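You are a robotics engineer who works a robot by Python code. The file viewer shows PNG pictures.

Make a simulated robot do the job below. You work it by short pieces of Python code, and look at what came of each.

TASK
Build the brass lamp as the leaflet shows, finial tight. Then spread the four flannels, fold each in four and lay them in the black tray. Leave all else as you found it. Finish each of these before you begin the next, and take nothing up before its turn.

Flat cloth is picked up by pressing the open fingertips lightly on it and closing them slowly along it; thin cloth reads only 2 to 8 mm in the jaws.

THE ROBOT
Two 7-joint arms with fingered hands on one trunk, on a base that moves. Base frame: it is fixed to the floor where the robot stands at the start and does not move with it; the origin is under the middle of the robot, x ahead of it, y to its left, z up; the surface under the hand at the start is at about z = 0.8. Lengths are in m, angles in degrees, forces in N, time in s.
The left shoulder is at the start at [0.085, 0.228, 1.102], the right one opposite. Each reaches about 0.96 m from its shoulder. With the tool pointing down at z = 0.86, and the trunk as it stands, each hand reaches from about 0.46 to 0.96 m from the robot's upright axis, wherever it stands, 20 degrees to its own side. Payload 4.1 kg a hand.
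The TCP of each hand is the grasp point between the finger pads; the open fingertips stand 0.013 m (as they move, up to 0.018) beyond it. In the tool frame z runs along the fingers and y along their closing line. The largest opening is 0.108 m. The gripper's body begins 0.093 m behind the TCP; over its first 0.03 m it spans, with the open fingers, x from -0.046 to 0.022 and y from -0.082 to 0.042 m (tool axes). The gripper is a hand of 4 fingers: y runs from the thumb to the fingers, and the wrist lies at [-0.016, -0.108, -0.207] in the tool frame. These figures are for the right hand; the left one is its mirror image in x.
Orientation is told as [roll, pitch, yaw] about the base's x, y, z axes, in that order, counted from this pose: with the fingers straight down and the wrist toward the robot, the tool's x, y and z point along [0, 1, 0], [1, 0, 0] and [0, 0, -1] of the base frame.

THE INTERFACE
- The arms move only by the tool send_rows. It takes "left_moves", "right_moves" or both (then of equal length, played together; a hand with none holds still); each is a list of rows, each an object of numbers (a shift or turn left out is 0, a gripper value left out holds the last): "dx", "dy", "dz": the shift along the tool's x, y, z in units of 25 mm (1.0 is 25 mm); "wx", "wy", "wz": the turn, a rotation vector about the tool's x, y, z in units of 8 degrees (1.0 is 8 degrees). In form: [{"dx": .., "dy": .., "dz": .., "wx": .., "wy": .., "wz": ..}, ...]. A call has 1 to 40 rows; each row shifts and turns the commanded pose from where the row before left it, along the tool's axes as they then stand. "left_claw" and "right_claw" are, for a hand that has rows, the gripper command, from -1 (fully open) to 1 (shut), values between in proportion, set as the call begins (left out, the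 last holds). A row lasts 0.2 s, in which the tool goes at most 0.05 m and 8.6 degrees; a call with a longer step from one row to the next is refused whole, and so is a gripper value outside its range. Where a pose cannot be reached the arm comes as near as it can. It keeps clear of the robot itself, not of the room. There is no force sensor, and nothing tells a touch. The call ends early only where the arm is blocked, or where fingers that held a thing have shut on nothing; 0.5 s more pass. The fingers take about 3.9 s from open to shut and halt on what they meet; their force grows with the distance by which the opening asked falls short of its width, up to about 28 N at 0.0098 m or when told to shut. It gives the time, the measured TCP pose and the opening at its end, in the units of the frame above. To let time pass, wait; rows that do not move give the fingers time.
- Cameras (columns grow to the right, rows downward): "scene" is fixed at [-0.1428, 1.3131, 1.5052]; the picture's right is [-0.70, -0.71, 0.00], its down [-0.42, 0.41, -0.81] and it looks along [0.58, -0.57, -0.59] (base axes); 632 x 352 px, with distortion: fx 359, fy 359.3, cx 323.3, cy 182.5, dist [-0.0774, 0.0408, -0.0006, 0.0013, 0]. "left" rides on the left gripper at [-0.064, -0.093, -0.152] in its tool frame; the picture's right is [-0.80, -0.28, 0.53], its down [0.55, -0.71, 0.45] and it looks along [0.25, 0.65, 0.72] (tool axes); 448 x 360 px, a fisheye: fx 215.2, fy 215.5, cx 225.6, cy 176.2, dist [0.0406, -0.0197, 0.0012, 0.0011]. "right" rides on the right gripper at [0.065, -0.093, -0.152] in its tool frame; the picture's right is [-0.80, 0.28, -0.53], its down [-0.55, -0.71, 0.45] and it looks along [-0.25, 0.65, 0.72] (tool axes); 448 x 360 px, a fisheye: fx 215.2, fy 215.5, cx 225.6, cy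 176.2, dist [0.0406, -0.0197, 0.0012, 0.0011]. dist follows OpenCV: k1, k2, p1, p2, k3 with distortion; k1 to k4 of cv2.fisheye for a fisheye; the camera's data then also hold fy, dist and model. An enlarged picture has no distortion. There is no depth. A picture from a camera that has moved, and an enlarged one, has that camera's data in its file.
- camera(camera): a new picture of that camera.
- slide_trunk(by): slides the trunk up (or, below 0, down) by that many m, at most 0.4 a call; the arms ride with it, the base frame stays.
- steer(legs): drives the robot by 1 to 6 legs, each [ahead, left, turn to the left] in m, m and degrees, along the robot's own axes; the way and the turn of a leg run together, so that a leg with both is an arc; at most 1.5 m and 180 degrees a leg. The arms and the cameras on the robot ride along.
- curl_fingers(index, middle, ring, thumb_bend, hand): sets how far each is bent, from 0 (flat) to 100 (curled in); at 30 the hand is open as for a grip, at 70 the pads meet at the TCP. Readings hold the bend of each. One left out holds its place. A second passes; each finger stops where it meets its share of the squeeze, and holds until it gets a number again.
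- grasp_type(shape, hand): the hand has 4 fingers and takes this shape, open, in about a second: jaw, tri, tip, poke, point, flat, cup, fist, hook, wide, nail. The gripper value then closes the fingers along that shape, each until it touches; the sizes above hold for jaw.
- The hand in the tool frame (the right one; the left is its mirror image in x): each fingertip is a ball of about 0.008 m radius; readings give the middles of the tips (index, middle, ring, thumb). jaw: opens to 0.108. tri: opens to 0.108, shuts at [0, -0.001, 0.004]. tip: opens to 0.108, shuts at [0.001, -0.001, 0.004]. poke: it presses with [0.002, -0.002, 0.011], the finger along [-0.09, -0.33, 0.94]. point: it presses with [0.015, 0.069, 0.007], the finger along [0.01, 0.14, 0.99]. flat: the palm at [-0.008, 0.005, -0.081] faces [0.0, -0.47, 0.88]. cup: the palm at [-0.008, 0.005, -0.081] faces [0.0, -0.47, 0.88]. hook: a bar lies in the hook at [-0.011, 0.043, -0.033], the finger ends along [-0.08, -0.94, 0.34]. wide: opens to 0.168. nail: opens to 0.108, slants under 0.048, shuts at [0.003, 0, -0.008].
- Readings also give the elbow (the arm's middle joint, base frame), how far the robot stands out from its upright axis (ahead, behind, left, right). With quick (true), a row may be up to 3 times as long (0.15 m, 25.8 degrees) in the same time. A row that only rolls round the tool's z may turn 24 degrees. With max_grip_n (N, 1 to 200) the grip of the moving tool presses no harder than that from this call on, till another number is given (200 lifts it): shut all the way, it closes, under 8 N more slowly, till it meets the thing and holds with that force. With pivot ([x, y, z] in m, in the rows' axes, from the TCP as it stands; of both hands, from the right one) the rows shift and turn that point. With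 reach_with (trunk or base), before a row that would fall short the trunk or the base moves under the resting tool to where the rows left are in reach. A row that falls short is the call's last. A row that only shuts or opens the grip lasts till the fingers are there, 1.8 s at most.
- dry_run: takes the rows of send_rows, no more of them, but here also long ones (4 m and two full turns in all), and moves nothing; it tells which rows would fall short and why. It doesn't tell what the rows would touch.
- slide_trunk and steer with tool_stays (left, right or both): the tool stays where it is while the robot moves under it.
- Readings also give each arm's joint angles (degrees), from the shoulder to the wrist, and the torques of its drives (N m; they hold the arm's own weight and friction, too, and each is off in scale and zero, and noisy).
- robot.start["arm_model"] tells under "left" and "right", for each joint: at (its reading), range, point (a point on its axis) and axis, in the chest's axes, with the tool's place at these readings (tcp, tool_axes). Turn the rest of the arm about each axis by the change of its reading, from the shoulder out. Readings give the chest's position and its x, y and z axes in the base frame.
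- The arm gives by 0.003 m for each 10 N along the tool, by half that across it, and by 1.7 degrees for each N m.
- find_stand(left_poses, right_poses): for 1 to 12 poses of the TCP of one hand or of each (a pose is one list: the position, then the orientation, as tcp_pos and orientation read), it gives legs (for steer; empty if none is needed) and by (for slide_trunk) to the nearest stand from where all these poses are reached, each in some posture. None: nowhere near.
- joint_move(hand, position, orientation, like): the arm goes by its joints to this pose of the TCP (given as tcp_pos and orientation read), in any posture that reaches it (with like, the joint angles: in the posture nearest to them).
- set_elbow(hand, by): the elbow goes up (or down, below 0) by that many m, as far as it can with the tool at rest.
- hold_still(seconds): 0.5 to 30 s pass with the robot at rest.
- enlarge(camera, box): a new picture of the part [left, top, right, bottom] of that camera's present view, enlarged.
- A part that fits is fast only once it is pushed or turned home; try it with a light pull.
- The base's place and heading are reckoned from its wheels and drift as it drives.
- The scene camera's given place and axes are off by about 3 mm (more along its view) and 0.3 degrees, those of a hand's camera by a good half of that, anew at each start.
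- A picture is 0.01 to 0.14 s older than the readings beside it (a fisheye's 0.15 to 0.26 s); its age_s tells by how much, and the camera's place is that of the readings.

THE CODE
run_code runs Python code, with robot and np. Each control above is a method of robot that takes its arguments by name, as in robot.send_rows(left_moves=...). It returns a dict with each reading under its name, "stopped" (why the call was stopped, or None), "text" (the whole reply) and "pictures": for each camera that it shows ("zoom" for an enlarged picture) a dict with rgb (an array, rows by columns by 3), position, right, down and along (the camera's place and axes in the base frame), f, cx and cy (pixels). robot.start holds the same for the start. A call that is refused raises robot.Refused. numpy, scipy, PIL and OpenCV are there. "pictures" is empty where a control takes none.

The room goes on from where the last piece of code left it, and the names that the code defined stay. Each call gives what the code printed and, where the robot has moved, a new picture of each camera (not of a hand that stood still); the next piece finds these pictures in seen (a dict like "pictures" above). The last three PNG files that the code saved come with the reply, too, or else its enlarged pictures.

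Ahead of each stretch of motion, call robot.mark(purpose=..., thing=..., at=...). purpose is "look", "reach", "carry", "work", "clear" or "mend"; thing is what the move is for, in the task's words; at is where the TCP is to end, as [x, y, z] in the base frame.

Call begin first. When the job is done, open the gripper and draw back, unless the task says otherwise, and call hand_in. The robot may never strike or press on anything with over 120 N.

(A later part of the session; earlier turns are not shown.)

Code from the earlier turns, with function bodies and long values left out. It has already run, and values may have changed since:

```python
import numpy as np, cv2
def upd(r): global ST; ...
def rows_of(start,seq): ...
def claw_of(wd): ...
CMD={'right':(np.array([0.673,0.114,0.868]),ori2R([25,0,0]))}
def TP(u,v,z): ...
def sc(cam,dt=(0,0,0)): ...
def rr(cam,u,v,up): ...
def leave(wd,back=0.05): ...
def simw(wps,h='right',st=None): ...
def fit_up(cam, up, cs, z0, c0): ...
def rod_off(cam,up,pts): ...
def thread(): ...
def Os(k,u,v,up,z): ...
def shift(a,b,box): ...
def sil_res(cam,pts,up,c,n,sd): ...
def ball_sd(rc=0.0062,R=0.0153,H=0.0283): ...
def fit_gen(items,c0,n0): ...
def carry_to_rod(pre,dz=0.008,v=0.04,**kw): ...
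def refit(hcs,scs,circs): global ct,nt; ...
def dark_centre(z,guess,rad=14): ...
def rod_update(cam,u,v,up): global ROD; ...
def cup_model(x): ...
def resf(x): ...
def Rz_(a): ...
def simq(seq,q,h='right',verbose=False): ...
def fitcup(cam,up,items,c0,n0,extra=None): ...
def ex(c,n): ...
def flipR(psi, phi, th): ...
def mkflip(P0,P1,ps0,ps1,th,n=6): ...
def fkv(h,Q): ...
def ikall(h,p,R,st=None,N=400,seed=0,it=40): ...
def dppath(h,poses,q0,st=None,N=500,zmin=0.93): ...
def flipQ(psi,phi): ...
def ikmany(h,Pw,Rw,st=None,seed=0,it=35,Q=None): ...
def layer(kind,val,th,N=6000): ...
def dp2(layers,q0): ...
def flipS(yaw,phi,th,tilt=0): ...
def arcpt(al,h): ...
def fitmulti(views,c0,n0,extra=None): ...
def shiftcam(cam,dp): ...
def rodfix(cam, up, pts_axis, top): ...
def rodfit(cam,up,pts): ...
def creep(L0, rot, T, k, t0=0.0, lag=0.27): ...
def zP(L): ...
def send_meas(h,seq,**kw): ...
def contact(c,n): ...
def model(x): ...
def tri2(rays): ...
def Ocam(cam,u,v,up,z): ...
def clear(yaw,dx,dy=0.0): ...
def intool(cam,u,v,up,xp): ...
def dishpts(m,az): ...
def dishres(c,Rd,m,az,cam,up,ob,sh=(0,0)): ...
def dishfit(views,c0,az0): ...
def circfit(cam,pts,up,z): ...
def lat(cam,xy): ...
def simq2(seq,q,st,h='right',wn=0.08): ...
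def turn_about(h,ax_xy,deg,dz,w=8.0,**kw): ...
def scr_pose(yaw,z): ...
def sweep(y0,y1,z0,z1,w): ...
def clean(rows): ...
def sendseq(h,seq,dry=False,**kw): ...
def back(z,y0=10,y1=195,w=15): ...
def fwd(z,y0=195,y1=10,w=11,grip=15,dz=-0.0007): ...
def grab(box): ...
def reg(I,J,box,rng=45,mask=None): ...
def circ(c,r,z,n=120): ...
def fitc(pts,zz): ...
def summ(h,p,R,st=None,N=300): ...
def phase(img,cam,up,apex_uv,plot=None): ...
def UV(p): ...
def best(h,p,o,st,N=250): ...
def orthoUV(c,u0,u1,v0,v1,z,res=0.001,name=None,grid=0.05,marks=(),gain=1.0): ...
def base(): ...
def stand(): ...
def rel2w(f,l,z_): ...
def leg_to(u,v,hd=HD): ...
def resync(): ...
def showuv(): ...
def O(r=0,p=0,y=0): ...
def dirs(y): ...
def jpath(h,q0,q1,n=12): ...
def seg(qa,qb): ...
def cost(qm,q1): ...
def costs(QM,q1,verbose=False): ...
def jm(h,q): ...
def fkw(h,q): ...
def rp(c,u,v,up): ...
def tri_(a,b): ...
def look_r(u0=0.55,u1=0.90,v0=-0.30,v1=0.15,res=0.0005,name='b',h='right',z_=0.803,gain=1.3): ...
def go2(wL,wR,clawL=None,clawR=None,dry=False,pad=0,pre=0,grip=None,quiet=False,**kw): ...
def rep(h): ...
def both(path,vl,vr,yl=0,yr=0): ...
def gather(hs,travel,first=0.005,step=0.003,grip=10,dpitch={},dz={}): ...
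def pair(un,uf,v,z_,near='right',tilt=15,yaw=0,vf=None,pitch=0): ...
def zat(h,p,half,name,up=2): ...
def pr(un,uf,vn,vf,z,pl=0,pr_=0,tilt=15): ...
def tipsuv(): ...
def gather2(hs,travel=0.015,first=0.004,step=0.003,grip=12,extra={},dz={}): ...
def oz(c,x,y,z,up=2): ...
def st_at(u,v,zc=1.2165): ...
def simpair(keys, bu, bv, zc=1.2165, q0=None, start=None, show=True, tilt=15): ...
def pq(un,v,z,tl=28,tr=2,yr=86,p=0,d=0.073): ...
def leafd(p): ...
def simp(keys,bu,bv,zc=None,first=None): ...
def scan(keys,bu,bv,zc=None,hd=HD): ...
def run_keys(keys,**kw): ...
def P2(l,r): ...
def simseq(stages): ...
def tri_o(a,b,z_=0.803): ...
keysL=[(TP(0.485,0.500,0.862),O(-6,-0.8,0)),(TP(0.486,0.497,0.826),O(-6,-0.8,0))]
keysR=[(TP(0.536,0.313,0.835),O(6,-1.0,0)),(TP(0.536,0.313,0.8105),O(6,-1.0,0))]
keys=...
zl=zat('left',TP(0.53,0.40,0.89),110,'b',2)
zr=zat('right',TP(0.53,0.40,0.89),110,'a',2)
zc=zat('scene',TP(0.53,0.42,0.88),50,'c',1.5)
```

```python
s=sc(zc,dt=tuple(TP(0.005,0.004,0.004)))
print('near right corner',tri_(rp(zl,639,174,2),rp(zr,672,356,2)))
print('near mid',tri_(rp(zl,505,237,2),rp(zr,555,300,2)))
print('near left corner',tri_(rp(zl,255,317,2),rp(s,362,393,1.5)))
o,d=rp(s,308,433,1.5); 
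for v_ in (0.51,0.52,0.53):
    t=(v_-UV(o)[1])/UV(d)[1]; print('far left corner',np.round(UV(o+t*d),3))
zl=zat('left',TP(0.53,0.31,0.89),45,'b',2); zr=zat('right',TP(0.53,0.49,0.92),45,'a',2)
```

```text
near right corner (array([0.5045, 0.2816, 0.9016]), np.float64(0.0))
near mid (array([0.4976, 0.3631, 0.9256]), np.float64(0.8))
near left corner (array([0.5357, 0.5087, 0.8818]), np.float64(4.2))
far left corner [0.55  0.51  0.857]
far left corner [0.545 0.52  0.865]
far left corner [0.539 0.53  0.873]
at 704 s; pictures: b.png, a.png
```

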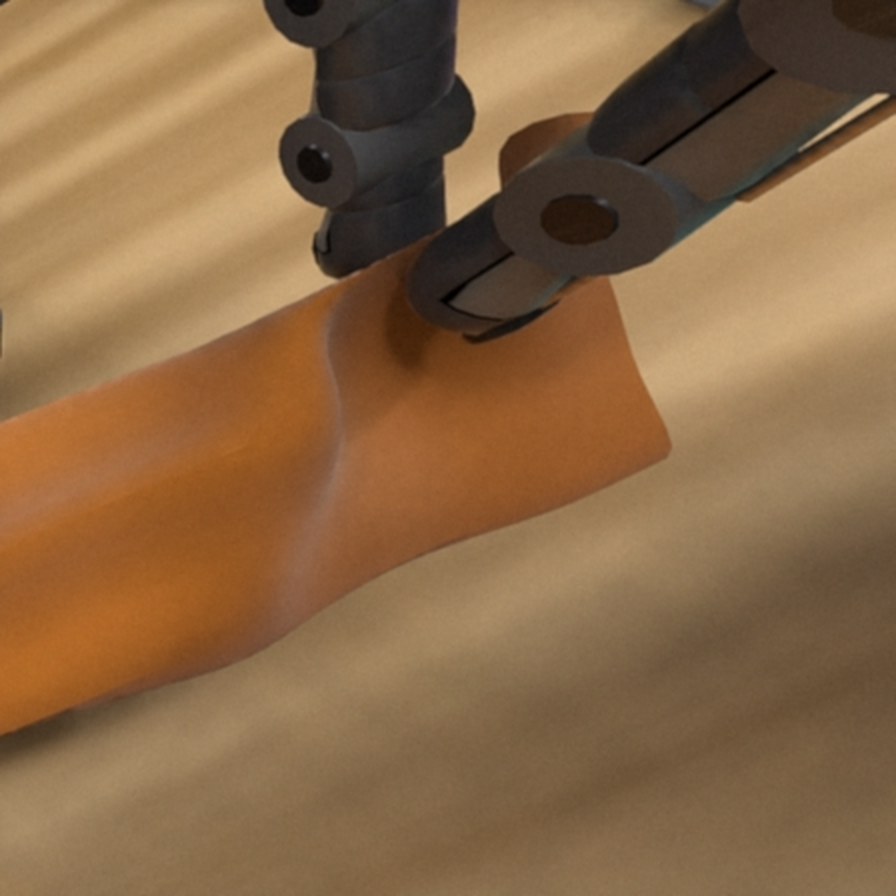

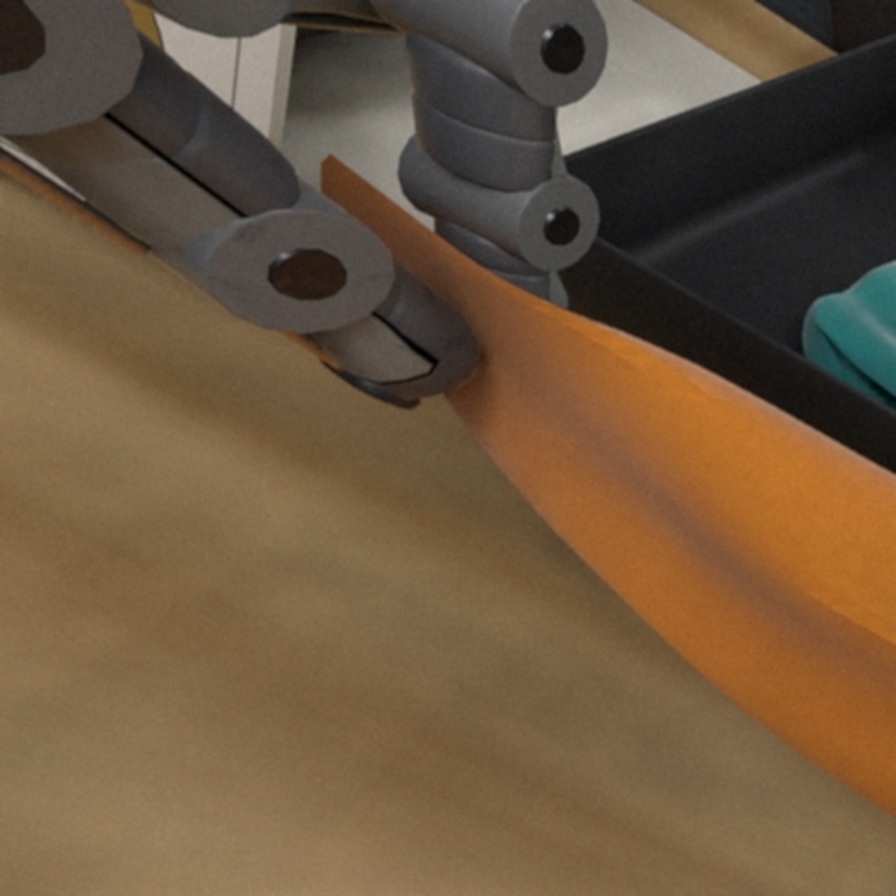

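```python
robot.mark(purpose='mend',thing='orange flannel',at=list(map(float,TP(0.485,0.31,0.83))))
keys=[P2((0.545,0.502,0.925,-6,0,0),(0.545,0.308,0.925,6,0,0)),P2((0.515,0.502,0.897,-6,0,0),(0.515,0.308,0.897,6,0,0)),P2((0.478,0.501,0.866,-6,0,0),(0.48,0.309,0.858,6,0,0)),P2((0.468,0.50,0.852,-6,0,0),(0.483,0.31,0.831,6,0,0))]
run_keys(keys,v=0.014,blend=0.015)
tipsuv()
zl=zat('left',TP(0.49,0.33,0.82),60,'b',2); zr=zat('right',TP(0.49,0.36,0.82),120,'a',2); zc=zat('scene',TP(0.50,0.42,0.83),45,'c',2)
```

```text
t 707.9 left [0.4672 0.4989 0.8516] [-5.8  0.1 -0.1] err [-0.8 -1.1 -0.4] w 0.0 tq [17.23, 9.43, 8.9, 4.67] el [0.25 0.86 1.09]
     tip y [0.0057, -0.0023, -0.0043, -0.0094] z [0.8469 0.914  0.9196 0.8484]
t 707.9 right [0.482  0.3096 0.8302] [ 6.1 -0.1  0.3] err [-1.  -0.4 -0.8] w 0.0 tq [18.68, 4.99, 9.06, 1.43] el [ 0.33 -0.05  1.14]
     tip y [0.0058, -0.0025, -0.0046, -0.0101] z [0.826  0.8924 0.8986 0.8272]
left index [0.4729 0.4977 0.8469] thumb [0.4578 0.4975 0.8484]
right index [0.4878 0.313  0.826 ] thumb [0.4719 0.3111 0.8272]
at 708 s; pictures: scene, right, left, b.png, a.png, c.png
```

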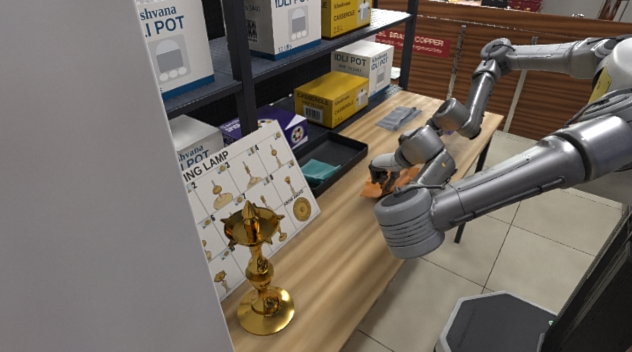

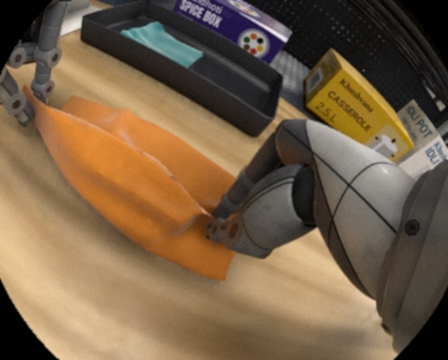

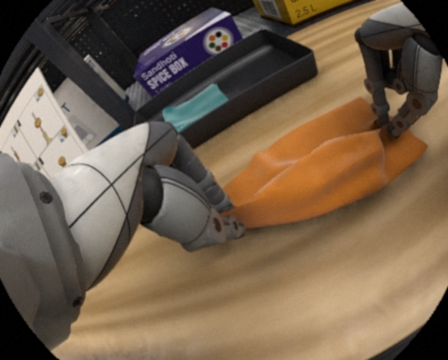

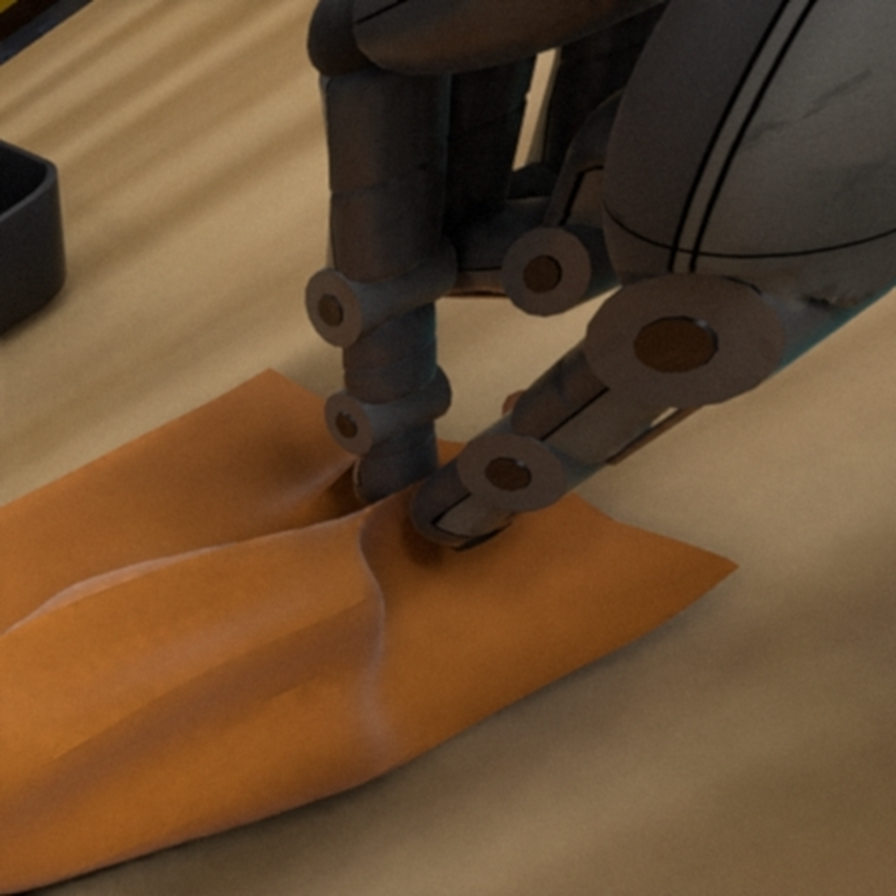

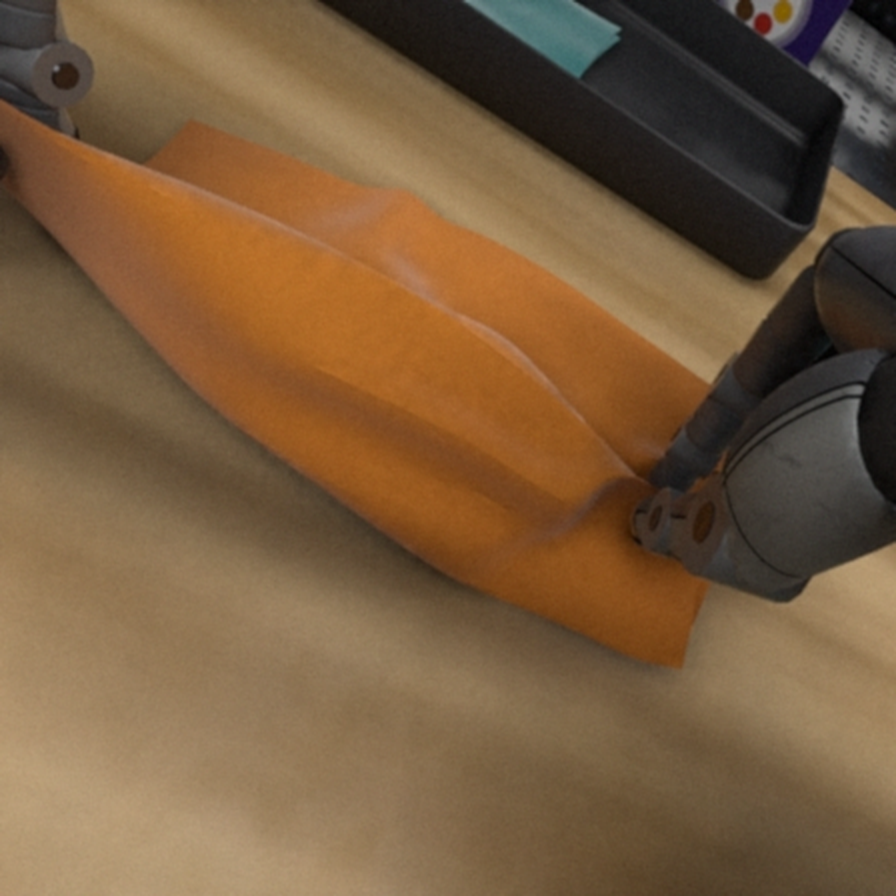

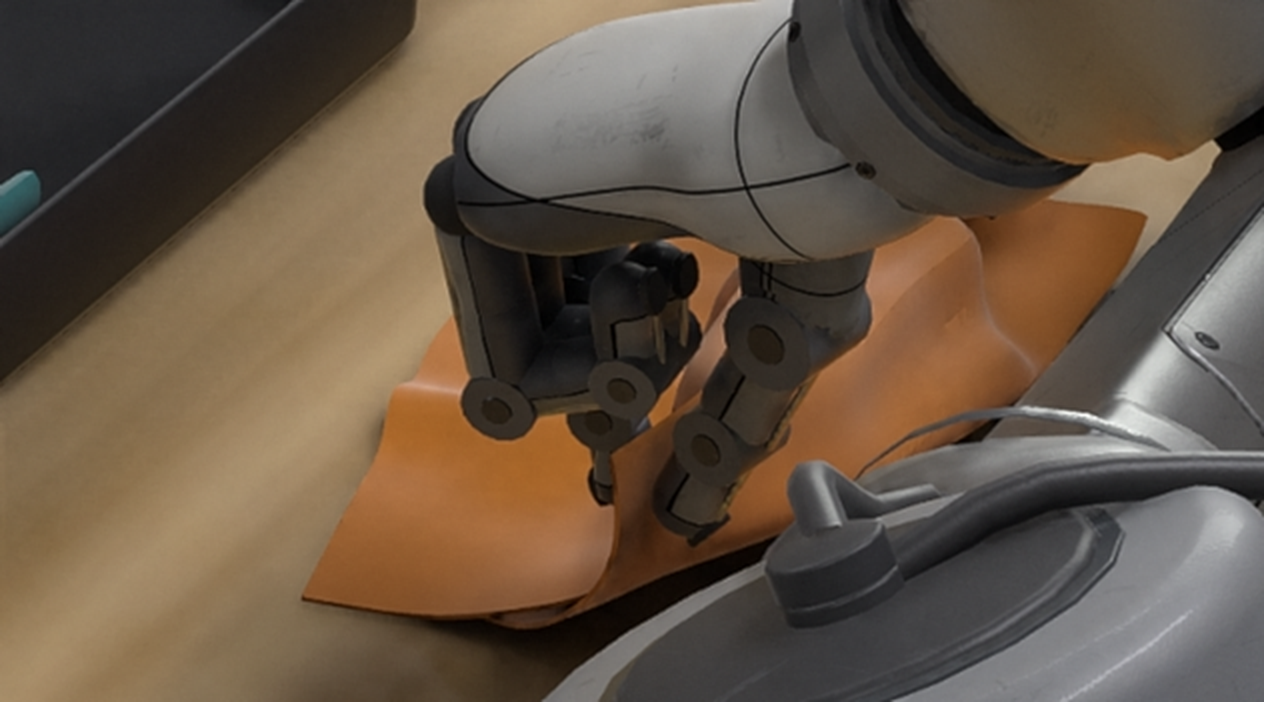

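```python
r=upd(robot.send_rows(right_moves=[{}]*2,right_claw=claw_of(0.03))); tipsuv()
zl=zat('left',TP(0.49,0.32,0.82),40,'b',2); zr=zat('right',TP(0.49,0.32,0.82),75,'a',2)
look_r(0.40,0.62,0.25,0.55,name='c',h='left',z_=0.803,res=0.0004,gain=1.1)
```

```text
left index [0.4731 0.4978 0.8472] thumb [0.458  0.4976 0.8487]
right index [0.5051 0.31   0.8265] thumb [0.4589 0.3081 0.8276]
at 710 s; pictures: scene, right, b.png, a.png, c.png
```

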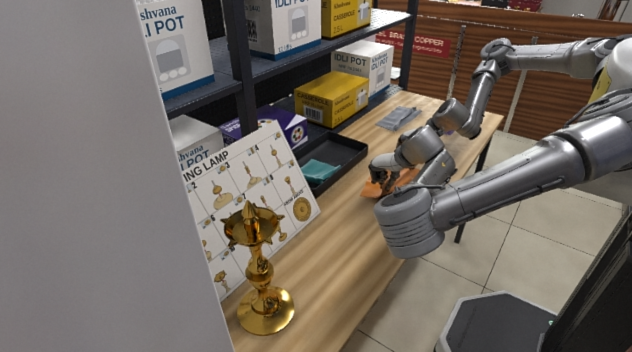

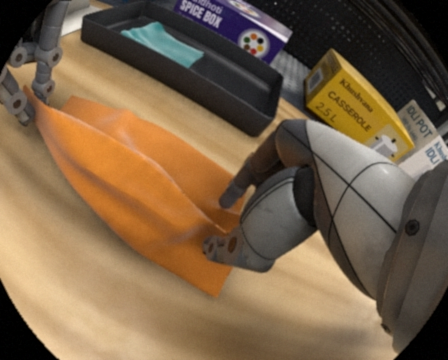

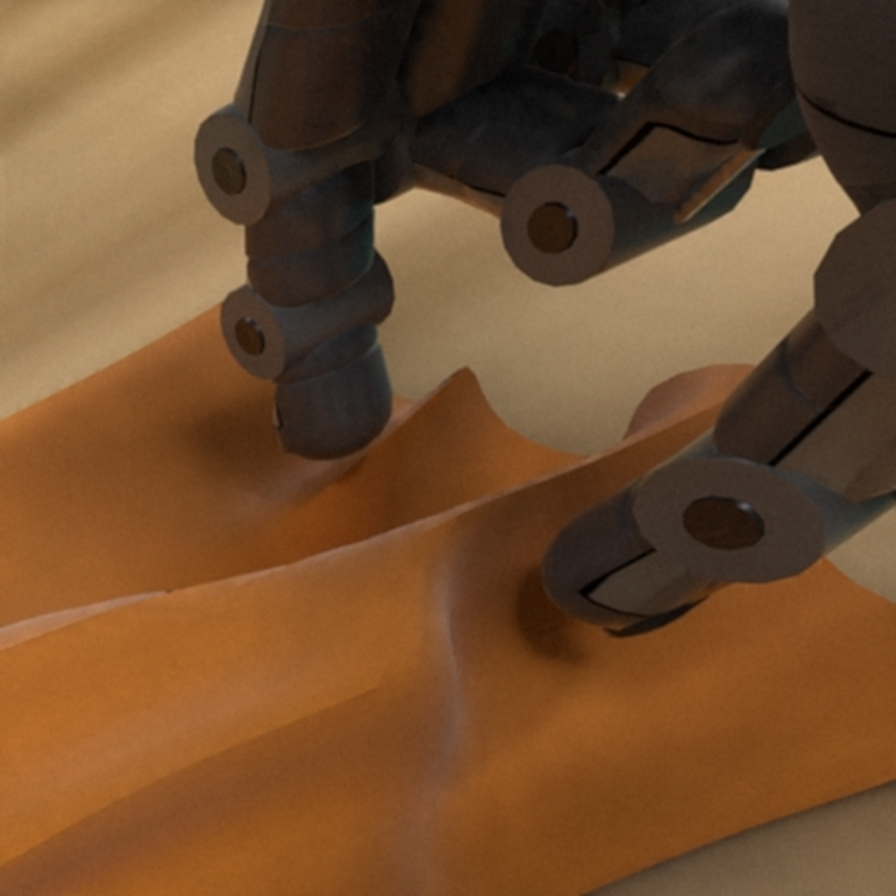

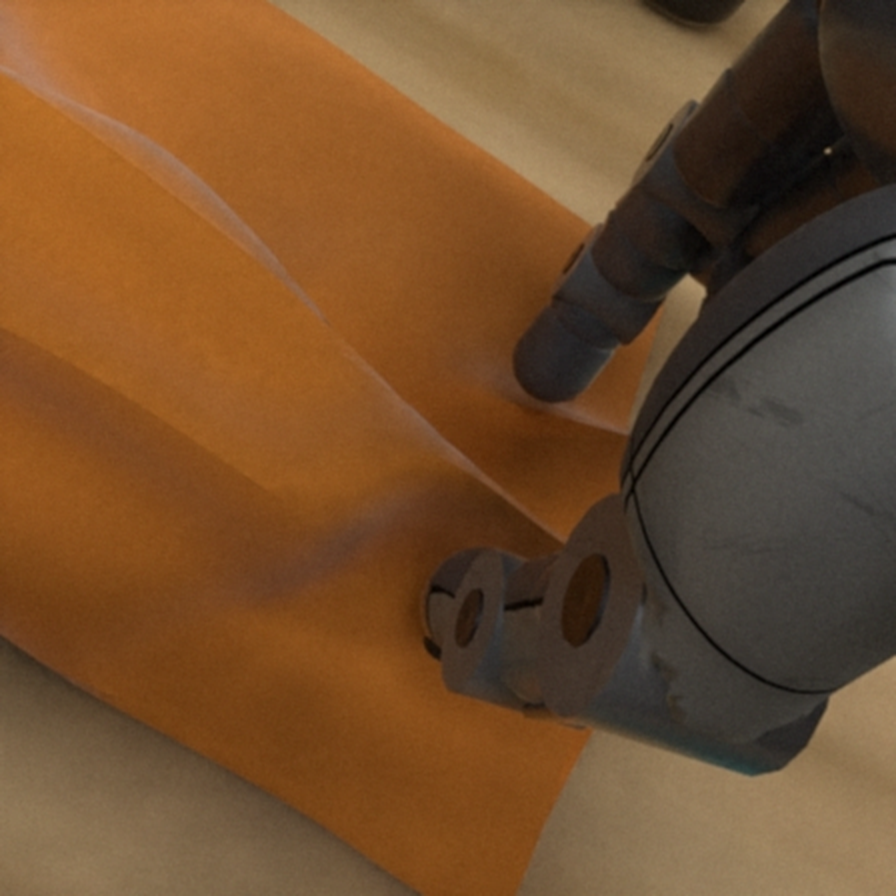

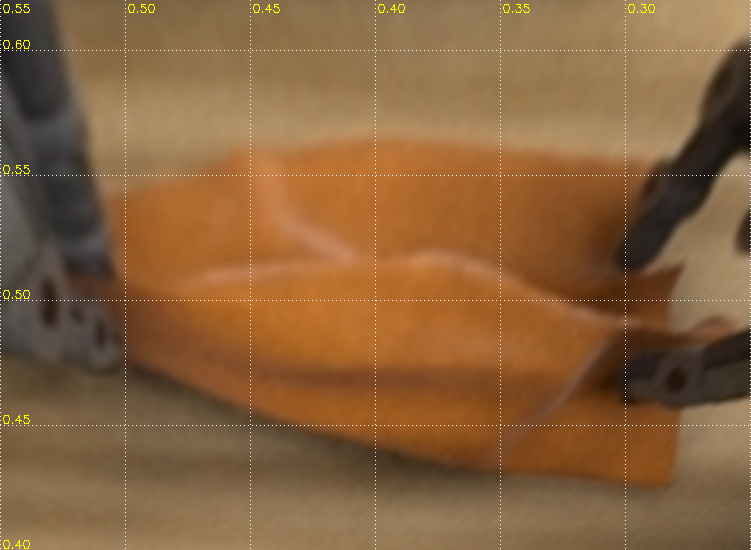

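```python
robot.mark(purpose='look',thing='orange flannel',at=list(map(float,TP(0.535,0.215,0.86))))
w_=[(TP(0.484,0.305,0.853),O(6,0,0)),(TP(0.535,0.215,0.86),O(10,-5,50))]
if go2(None,w_,dry=True,v=0.025,w=8):
    go2(None,w_,v=0.025,w=8,blend=0.012)
    zr=zat('right',TP(0.48,0.30,0.815),60,'a',2); zl=zat('left',TP(0.48,0.31,0.82),45,'b',2)
```

```text
9 rows: every row is in reach
t 712.0 right [0.534  0.2143 0.8593] [ 9.9 -5.2 50.1] err [-1.  -0.7 -0.7] w 0.0303 tq [20.87, 5.56, 8.49, -1.44] el [ 0.3  -0.12  1.26]
     tip y [0.023, -0.004, -0.0071, -0.0232] z [0.8576 0.907  0.9117 0.8544]
at 712 s; pictures: scene, right, a.png, b.png
```

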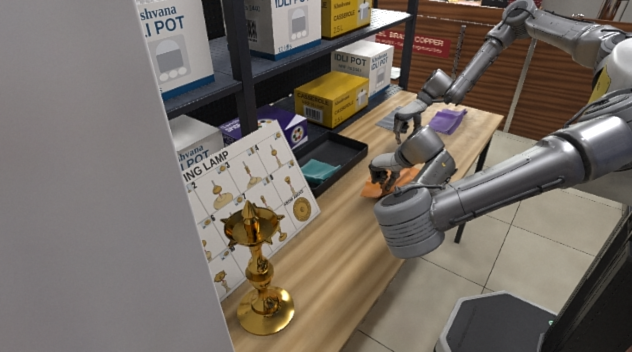

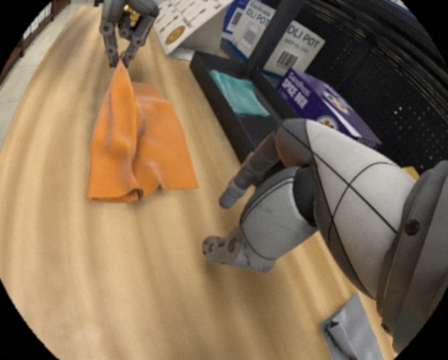

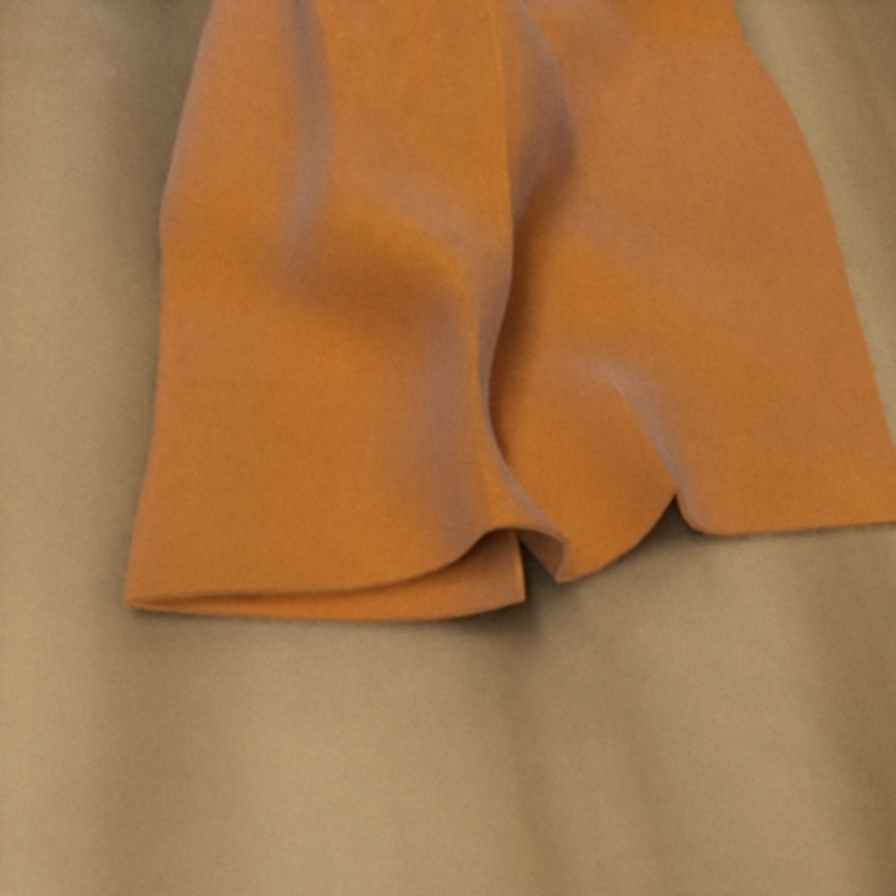

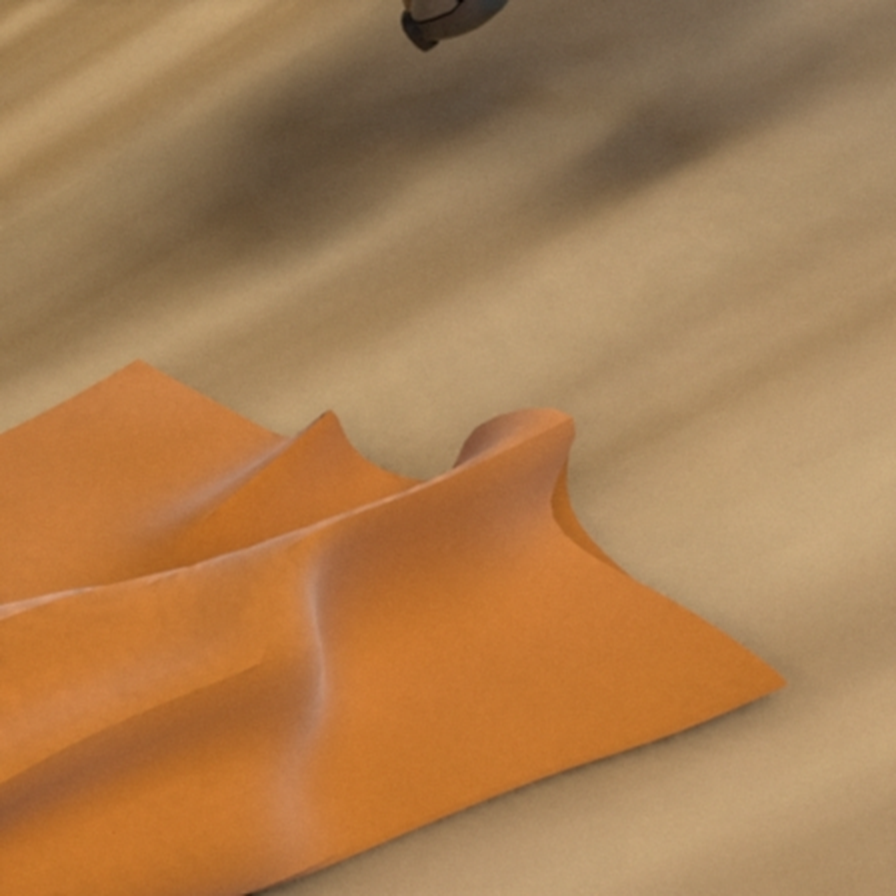

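```python
print('crest end near',tri_(rp(zl,573,422,2),rp(zr,497,530,2)),'far',tri_(rp(zl,490,420,2),rp(zr,568,541,2)))
print('lip',tri_(rp(zl,787,683,2),rp(zr,126,602,2)),'bump',tri_(rp(zl,330,411,2),rp(zr,677,493,2)))
def ray_at_v(r_,v_):
    o,d=r_; t=(v_-UV(o)[1])/UV(d)[1]; return np.round(UV(o+t*d),4)
for v_ in (0.280,0.283,0.286): print('tongue corner',ray_at_v(rp(zr,524,600,2),v_))
# crest: intersect right-cam crest rays with left-cam crest polyline
Lp=np.array([(560,420),(500,448),(450,470),(400,492),(340,517),(280,541),(220,560),(160,575),(80,590),(0,606)],float)
Rp=[(488,480),(482,440),(478,400),(480,360),(490,320),(500,280),(508,240),(508,200),(505,150),(503,100),(500,50)]
Ld=np.vstack([Lp[i]+(Lp[i+1]-Lp[i])*t for i in range(len(Lp)-1) for t in np.linspace(0,1,10,endpoint=False)])
for x,y in Rp:
    best=min((tri_(rp(zl,a,b,2),rp(zr,x,y,2)) for a,b in Ld),key=lambda t:t[1]); print((x,y),np.round(best[0],4),best[1])
zr2=zat('right',TP(0.478,0.29,0.82),22,'a',2)
```

```text
crest end near (array([0.4719, 0.277 , 0.8251]), np.float64(0.1)) far (array([0.4836, 0.2774, 0.8189]), np.float64(0.1))
lip (array([0.4235, 0.2836, 0.8046]), np.float64(1.1)) bump (array([0.5049, 0.2874, 0.8159]), np.float64(0.2))
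tongue corner [0.4794 0.28   0.7964]
tongue corner [0.4805 0.283  0.7912]
tongue corner [0.4815 0.286  0.7859]
(488, 480) [0.4709 0.2832 0.8302] 0.0
(482, 440) [0.471  0.2905 0.8311] 0.1
(478, 400) [0.4716 0.2986 0.8314] 0.0
(480, 360) [0.4733 0.3079 0.8305] 0.0
(490, 320) [0.4767 0.3191 0.828 ] 0.0
(500, 280) [0.48   0.3296 0.827 ] 0.1
(508, 240) [0.4827 0.339  0.8278] 0.1
(508, 200) [0.4836 0.3467 0.8307] 0.0
(505, 150) [0.4838 0.355  0.8355] 0.2
(503, 100) [0.4844 0.3641 0.8398] 0.2
(500, 50) [0.4843 0.3722 0.8447] 0.5
at 712 s; pictures: a.png
```

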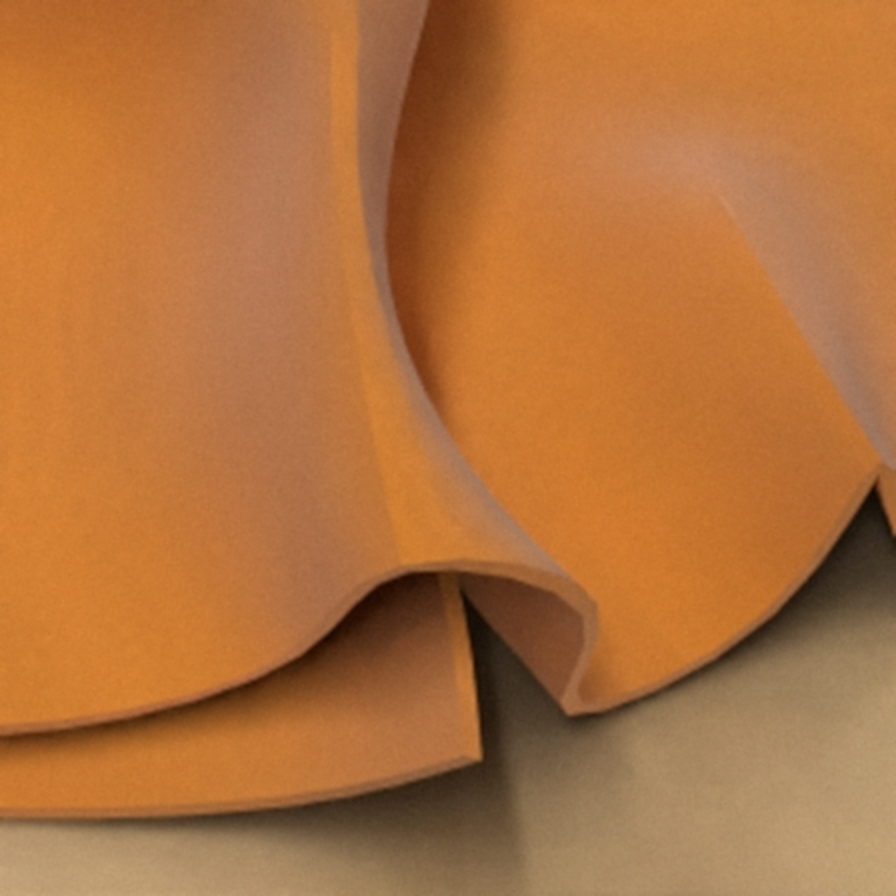

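```python
robot.mark(purpose='mend',thing='orange flannel',at=list(map(float,TP(0.473,0.292,0.83))))
go2(None,[(TP(0.476,0.287,0.86),O(6,0,0)),(TP(0.4735,0.2915,0.8302),O(6,0,0))],v=0.022,w=8,blend=0.012,quiet=True)
r=upd(robot.send_rows(right_moves=[{}]*2,right_claw=1,max_grip_n=13)); rep('right'); tipsuv()
zl=zat('left',TP(0.48,0.30,0.82),35,'b',2); zr=zat('right',TP(0.475,0.30,0.82),60,'a',1.5)
```

```text
t 716.8 right [0.4727 0.2912 0.8299] [ 6.  -0.2  0.1] err [-0.8 -0.3 -0.3] w 0.0 tq [18.44, 5.27, 8.85, 1.69] el [ 0.32 -0.07  1.13]
     tip y [0.005, -0.0036, -0.0068, -0.0099] z [0.8255 0.8887 0.8935 0.8257]
left index [0.4731 0.4977 0.8472] thumb [0.458  0.4975 0.8487]
right index [0.4777 0.2939 0.8255] thumb [0.4628 0.2927 0.8257]
at 717 s; pictures: scene, right, b.png, a.png
```

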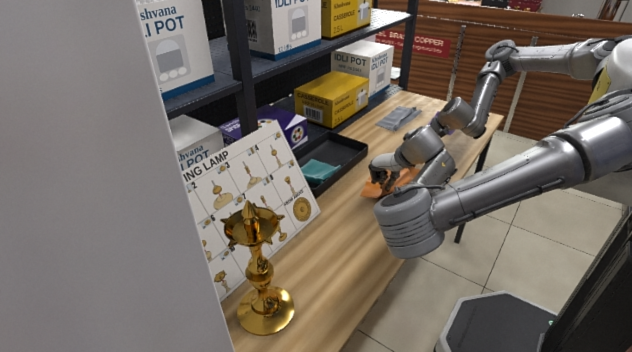

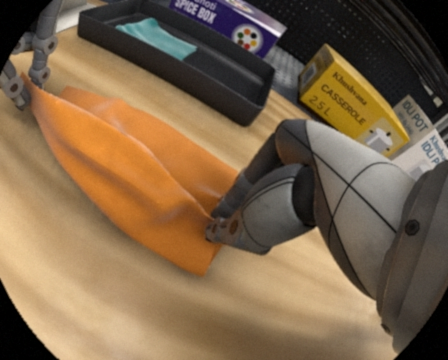

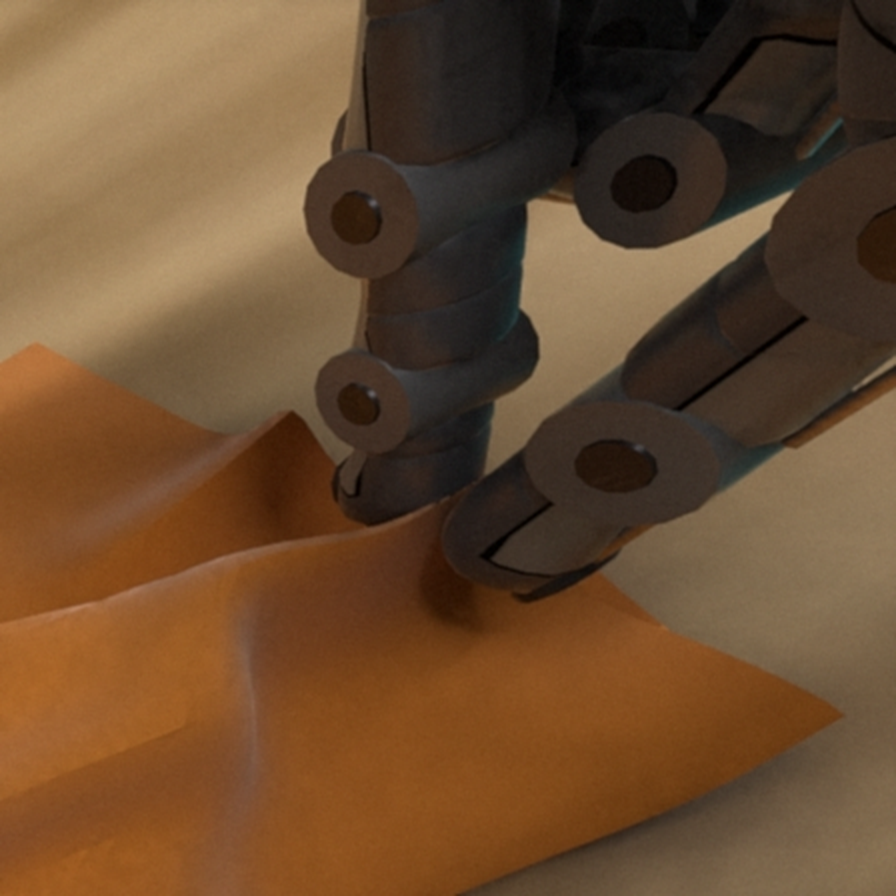

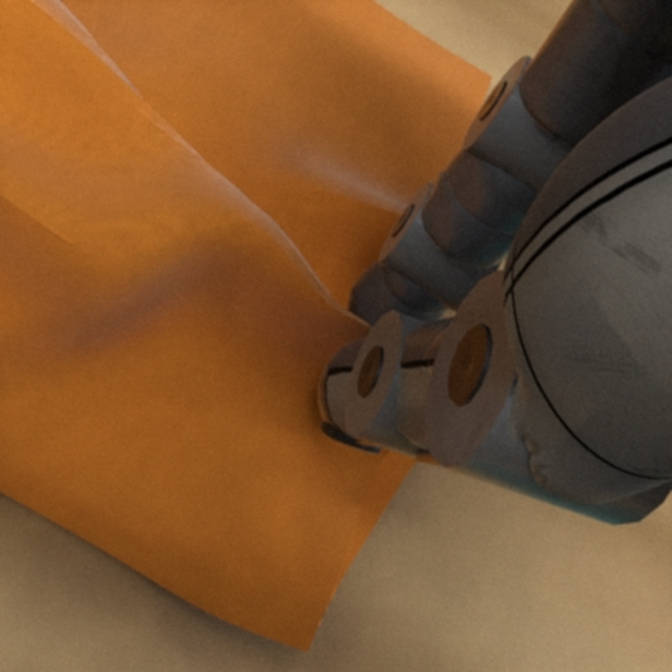

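```python
keys=[P2((0.462,0.499,0.875,-6,0,0),(0.463,0.295,0.868,6,0,0)),P2((0.455,0.499,0.915,-6,0,0),(0.455,0.295,0.915,6,0,0))]
run_keys(keys,v=0.014,blend=0.015)
tipsuv()
zl=zat('left',TP(0.46,0.35,0.86),70,'b',2); zr=zat('right',TP(0.46,0.38,0.87),110,'a',2)
```

```text
t 719.0 left [0.4546 0.498  0.9149] [-5.8  0.1 -0.1] err [-0.4 -1.  -0.1] w 0.0 tq [16.92, 9.61, 8.89, 3.71] el [0.26 0.87 1.12]
     tip y [0.0057, -0.0023, -0.0043, -0.0094] z [0.9102 0.9773 0.9829 0.9117]
t 719.0 right [0.4542 0.2947 0.9146] [5.8 0.1 0.1] err [-0.8 -0.3 -0.4] w 0.0 tq [18.2, 5.55, 9.07, 1.49] el [ 0.33 -0.08  1.18]
     tip y [0.005, -0.0022, -0.0052, -0.0106] z [0.9101 0.9771 0.9822 0.911 ]
left index [0.4603 0.4968 0.9102] thumb [0.4452 0.4966 0.9117]
right index [0.4592 0.2974 0.9101] thumb [0.4436 0.2962 0.911 ]
at 719 s; pictures: scene, right, left, b.png, a.png
```

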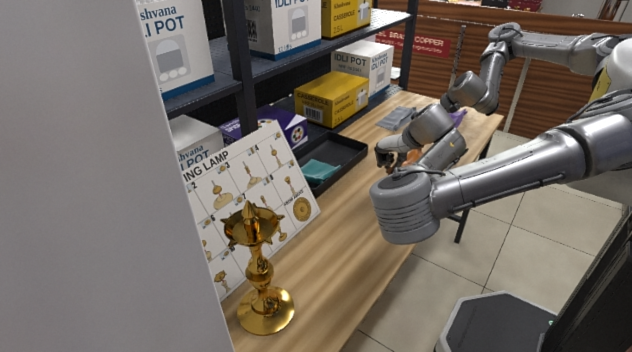

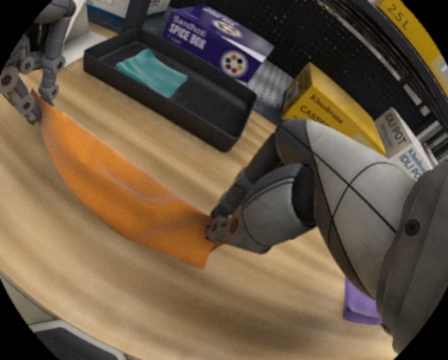

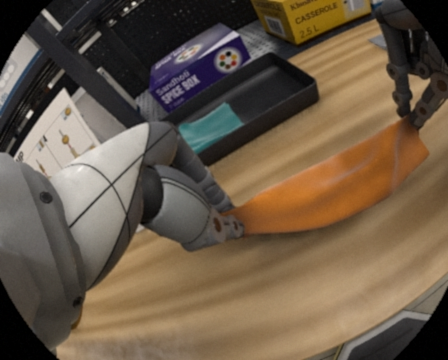

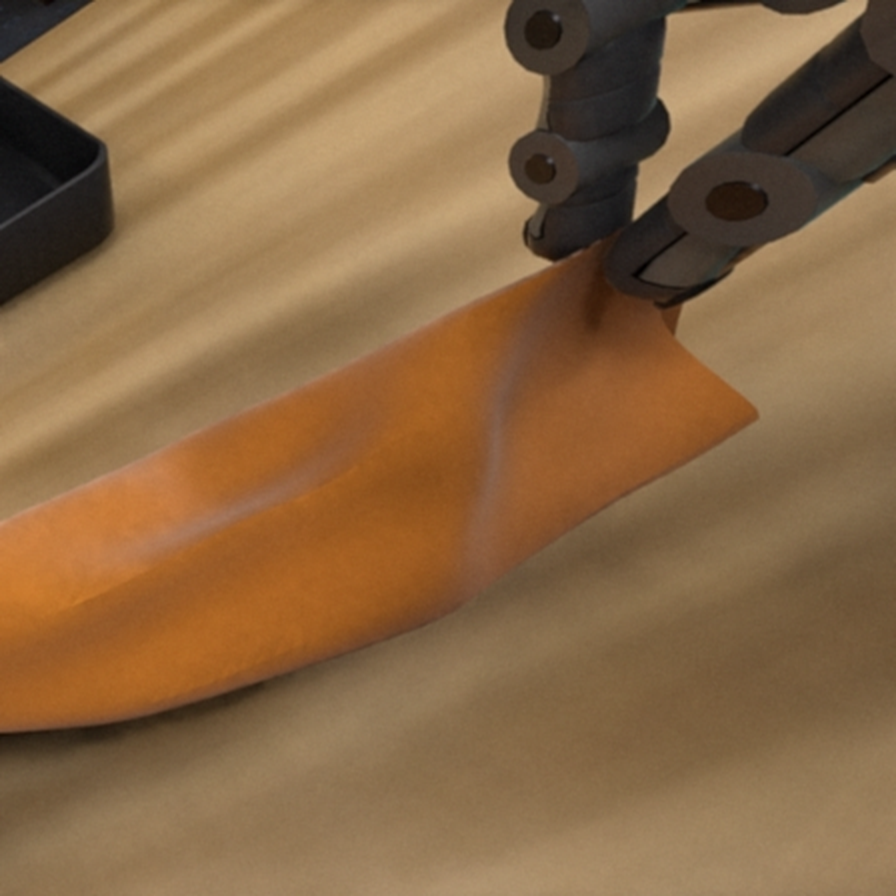

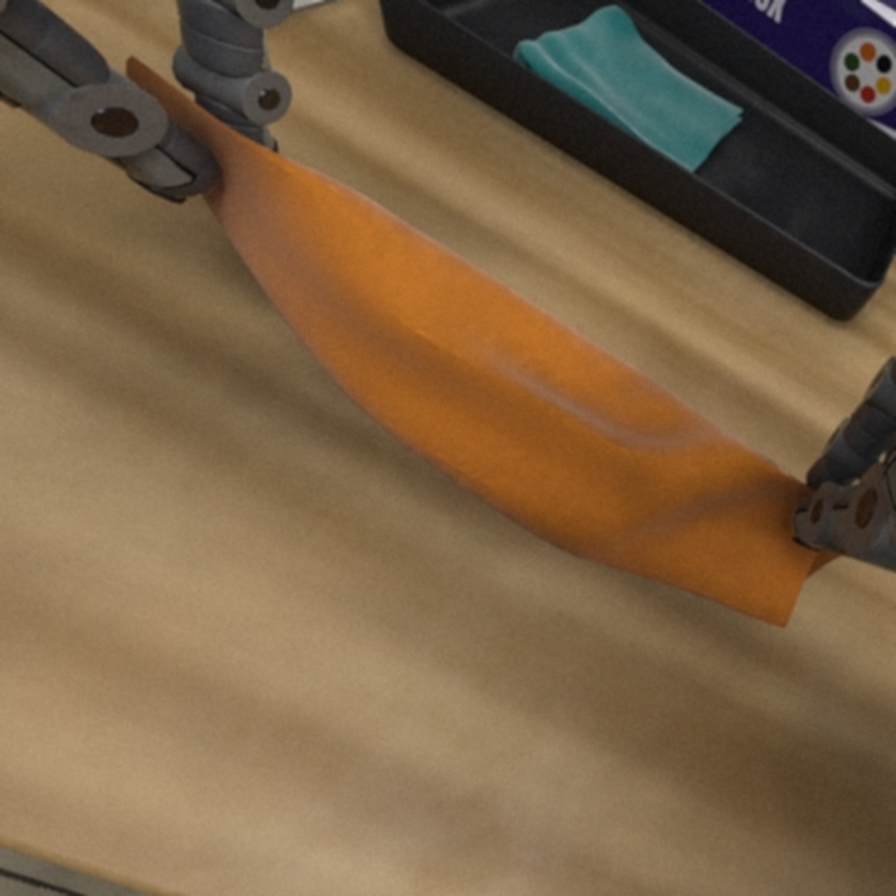

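```python
robot.mark(purpose='mend',thing='orange flannel',at=list(map(float,TP(0.50,0.30,0.96))))
run_keys([P2((0.50,0.497,0.96,-6,0,0),(0.50,0.297,0.96,6,0,0))],v=0.02,quiet=True)
offs=[0.02,-0.022,0.022,-0.022,0.022,-0.02,0.0]
rows={h:rows_of(CMD[h],[(CMD[h][0]+TP(o_,0,0),CMD[h][1]) for o_ in offs]) for h in ('left','right')}
r=upd(robot.send_rows(left_moves=rows['left'],right_moves=rows['right'])); print(r['stopped']); rep('left'); rep('right')
zl=zat('left',TP(0.50,0.35,0.89),70,'b',2); zr=zat('right',TP(0.50,0.38,0.90),110,'a',2)
```

```text
None
t 723.1 left [0.4989 0.496  0.9597] [-5.8  0.1 -0.1] err [-1.1 -1.  -0.3] w 0.0 tq [17.85, 8.84, 9.54, 2.75] el [0.28 0.86 1.16]
     tip y [0.0061, -0.0023, -0.0043, -0.0094] z [0.9554 1.0221 1.0277 0.9565]
t 723.1 right [0.4994 0.2965 0.9601] [ 6.1 -0.1  0.1] err [-0.6 -0.5  0.1] w 0.0 tq [19.31, 5.65, 9.49, 0.15] el [ 0.33 -0.08  1.22]
     tip y [0.005, -0.0022, -0.0052, -0.0106] z [0.9557 1.0225 1.0275 0.9565]
at 725 s; pictures: scene, right, left, b.png, a.png
```

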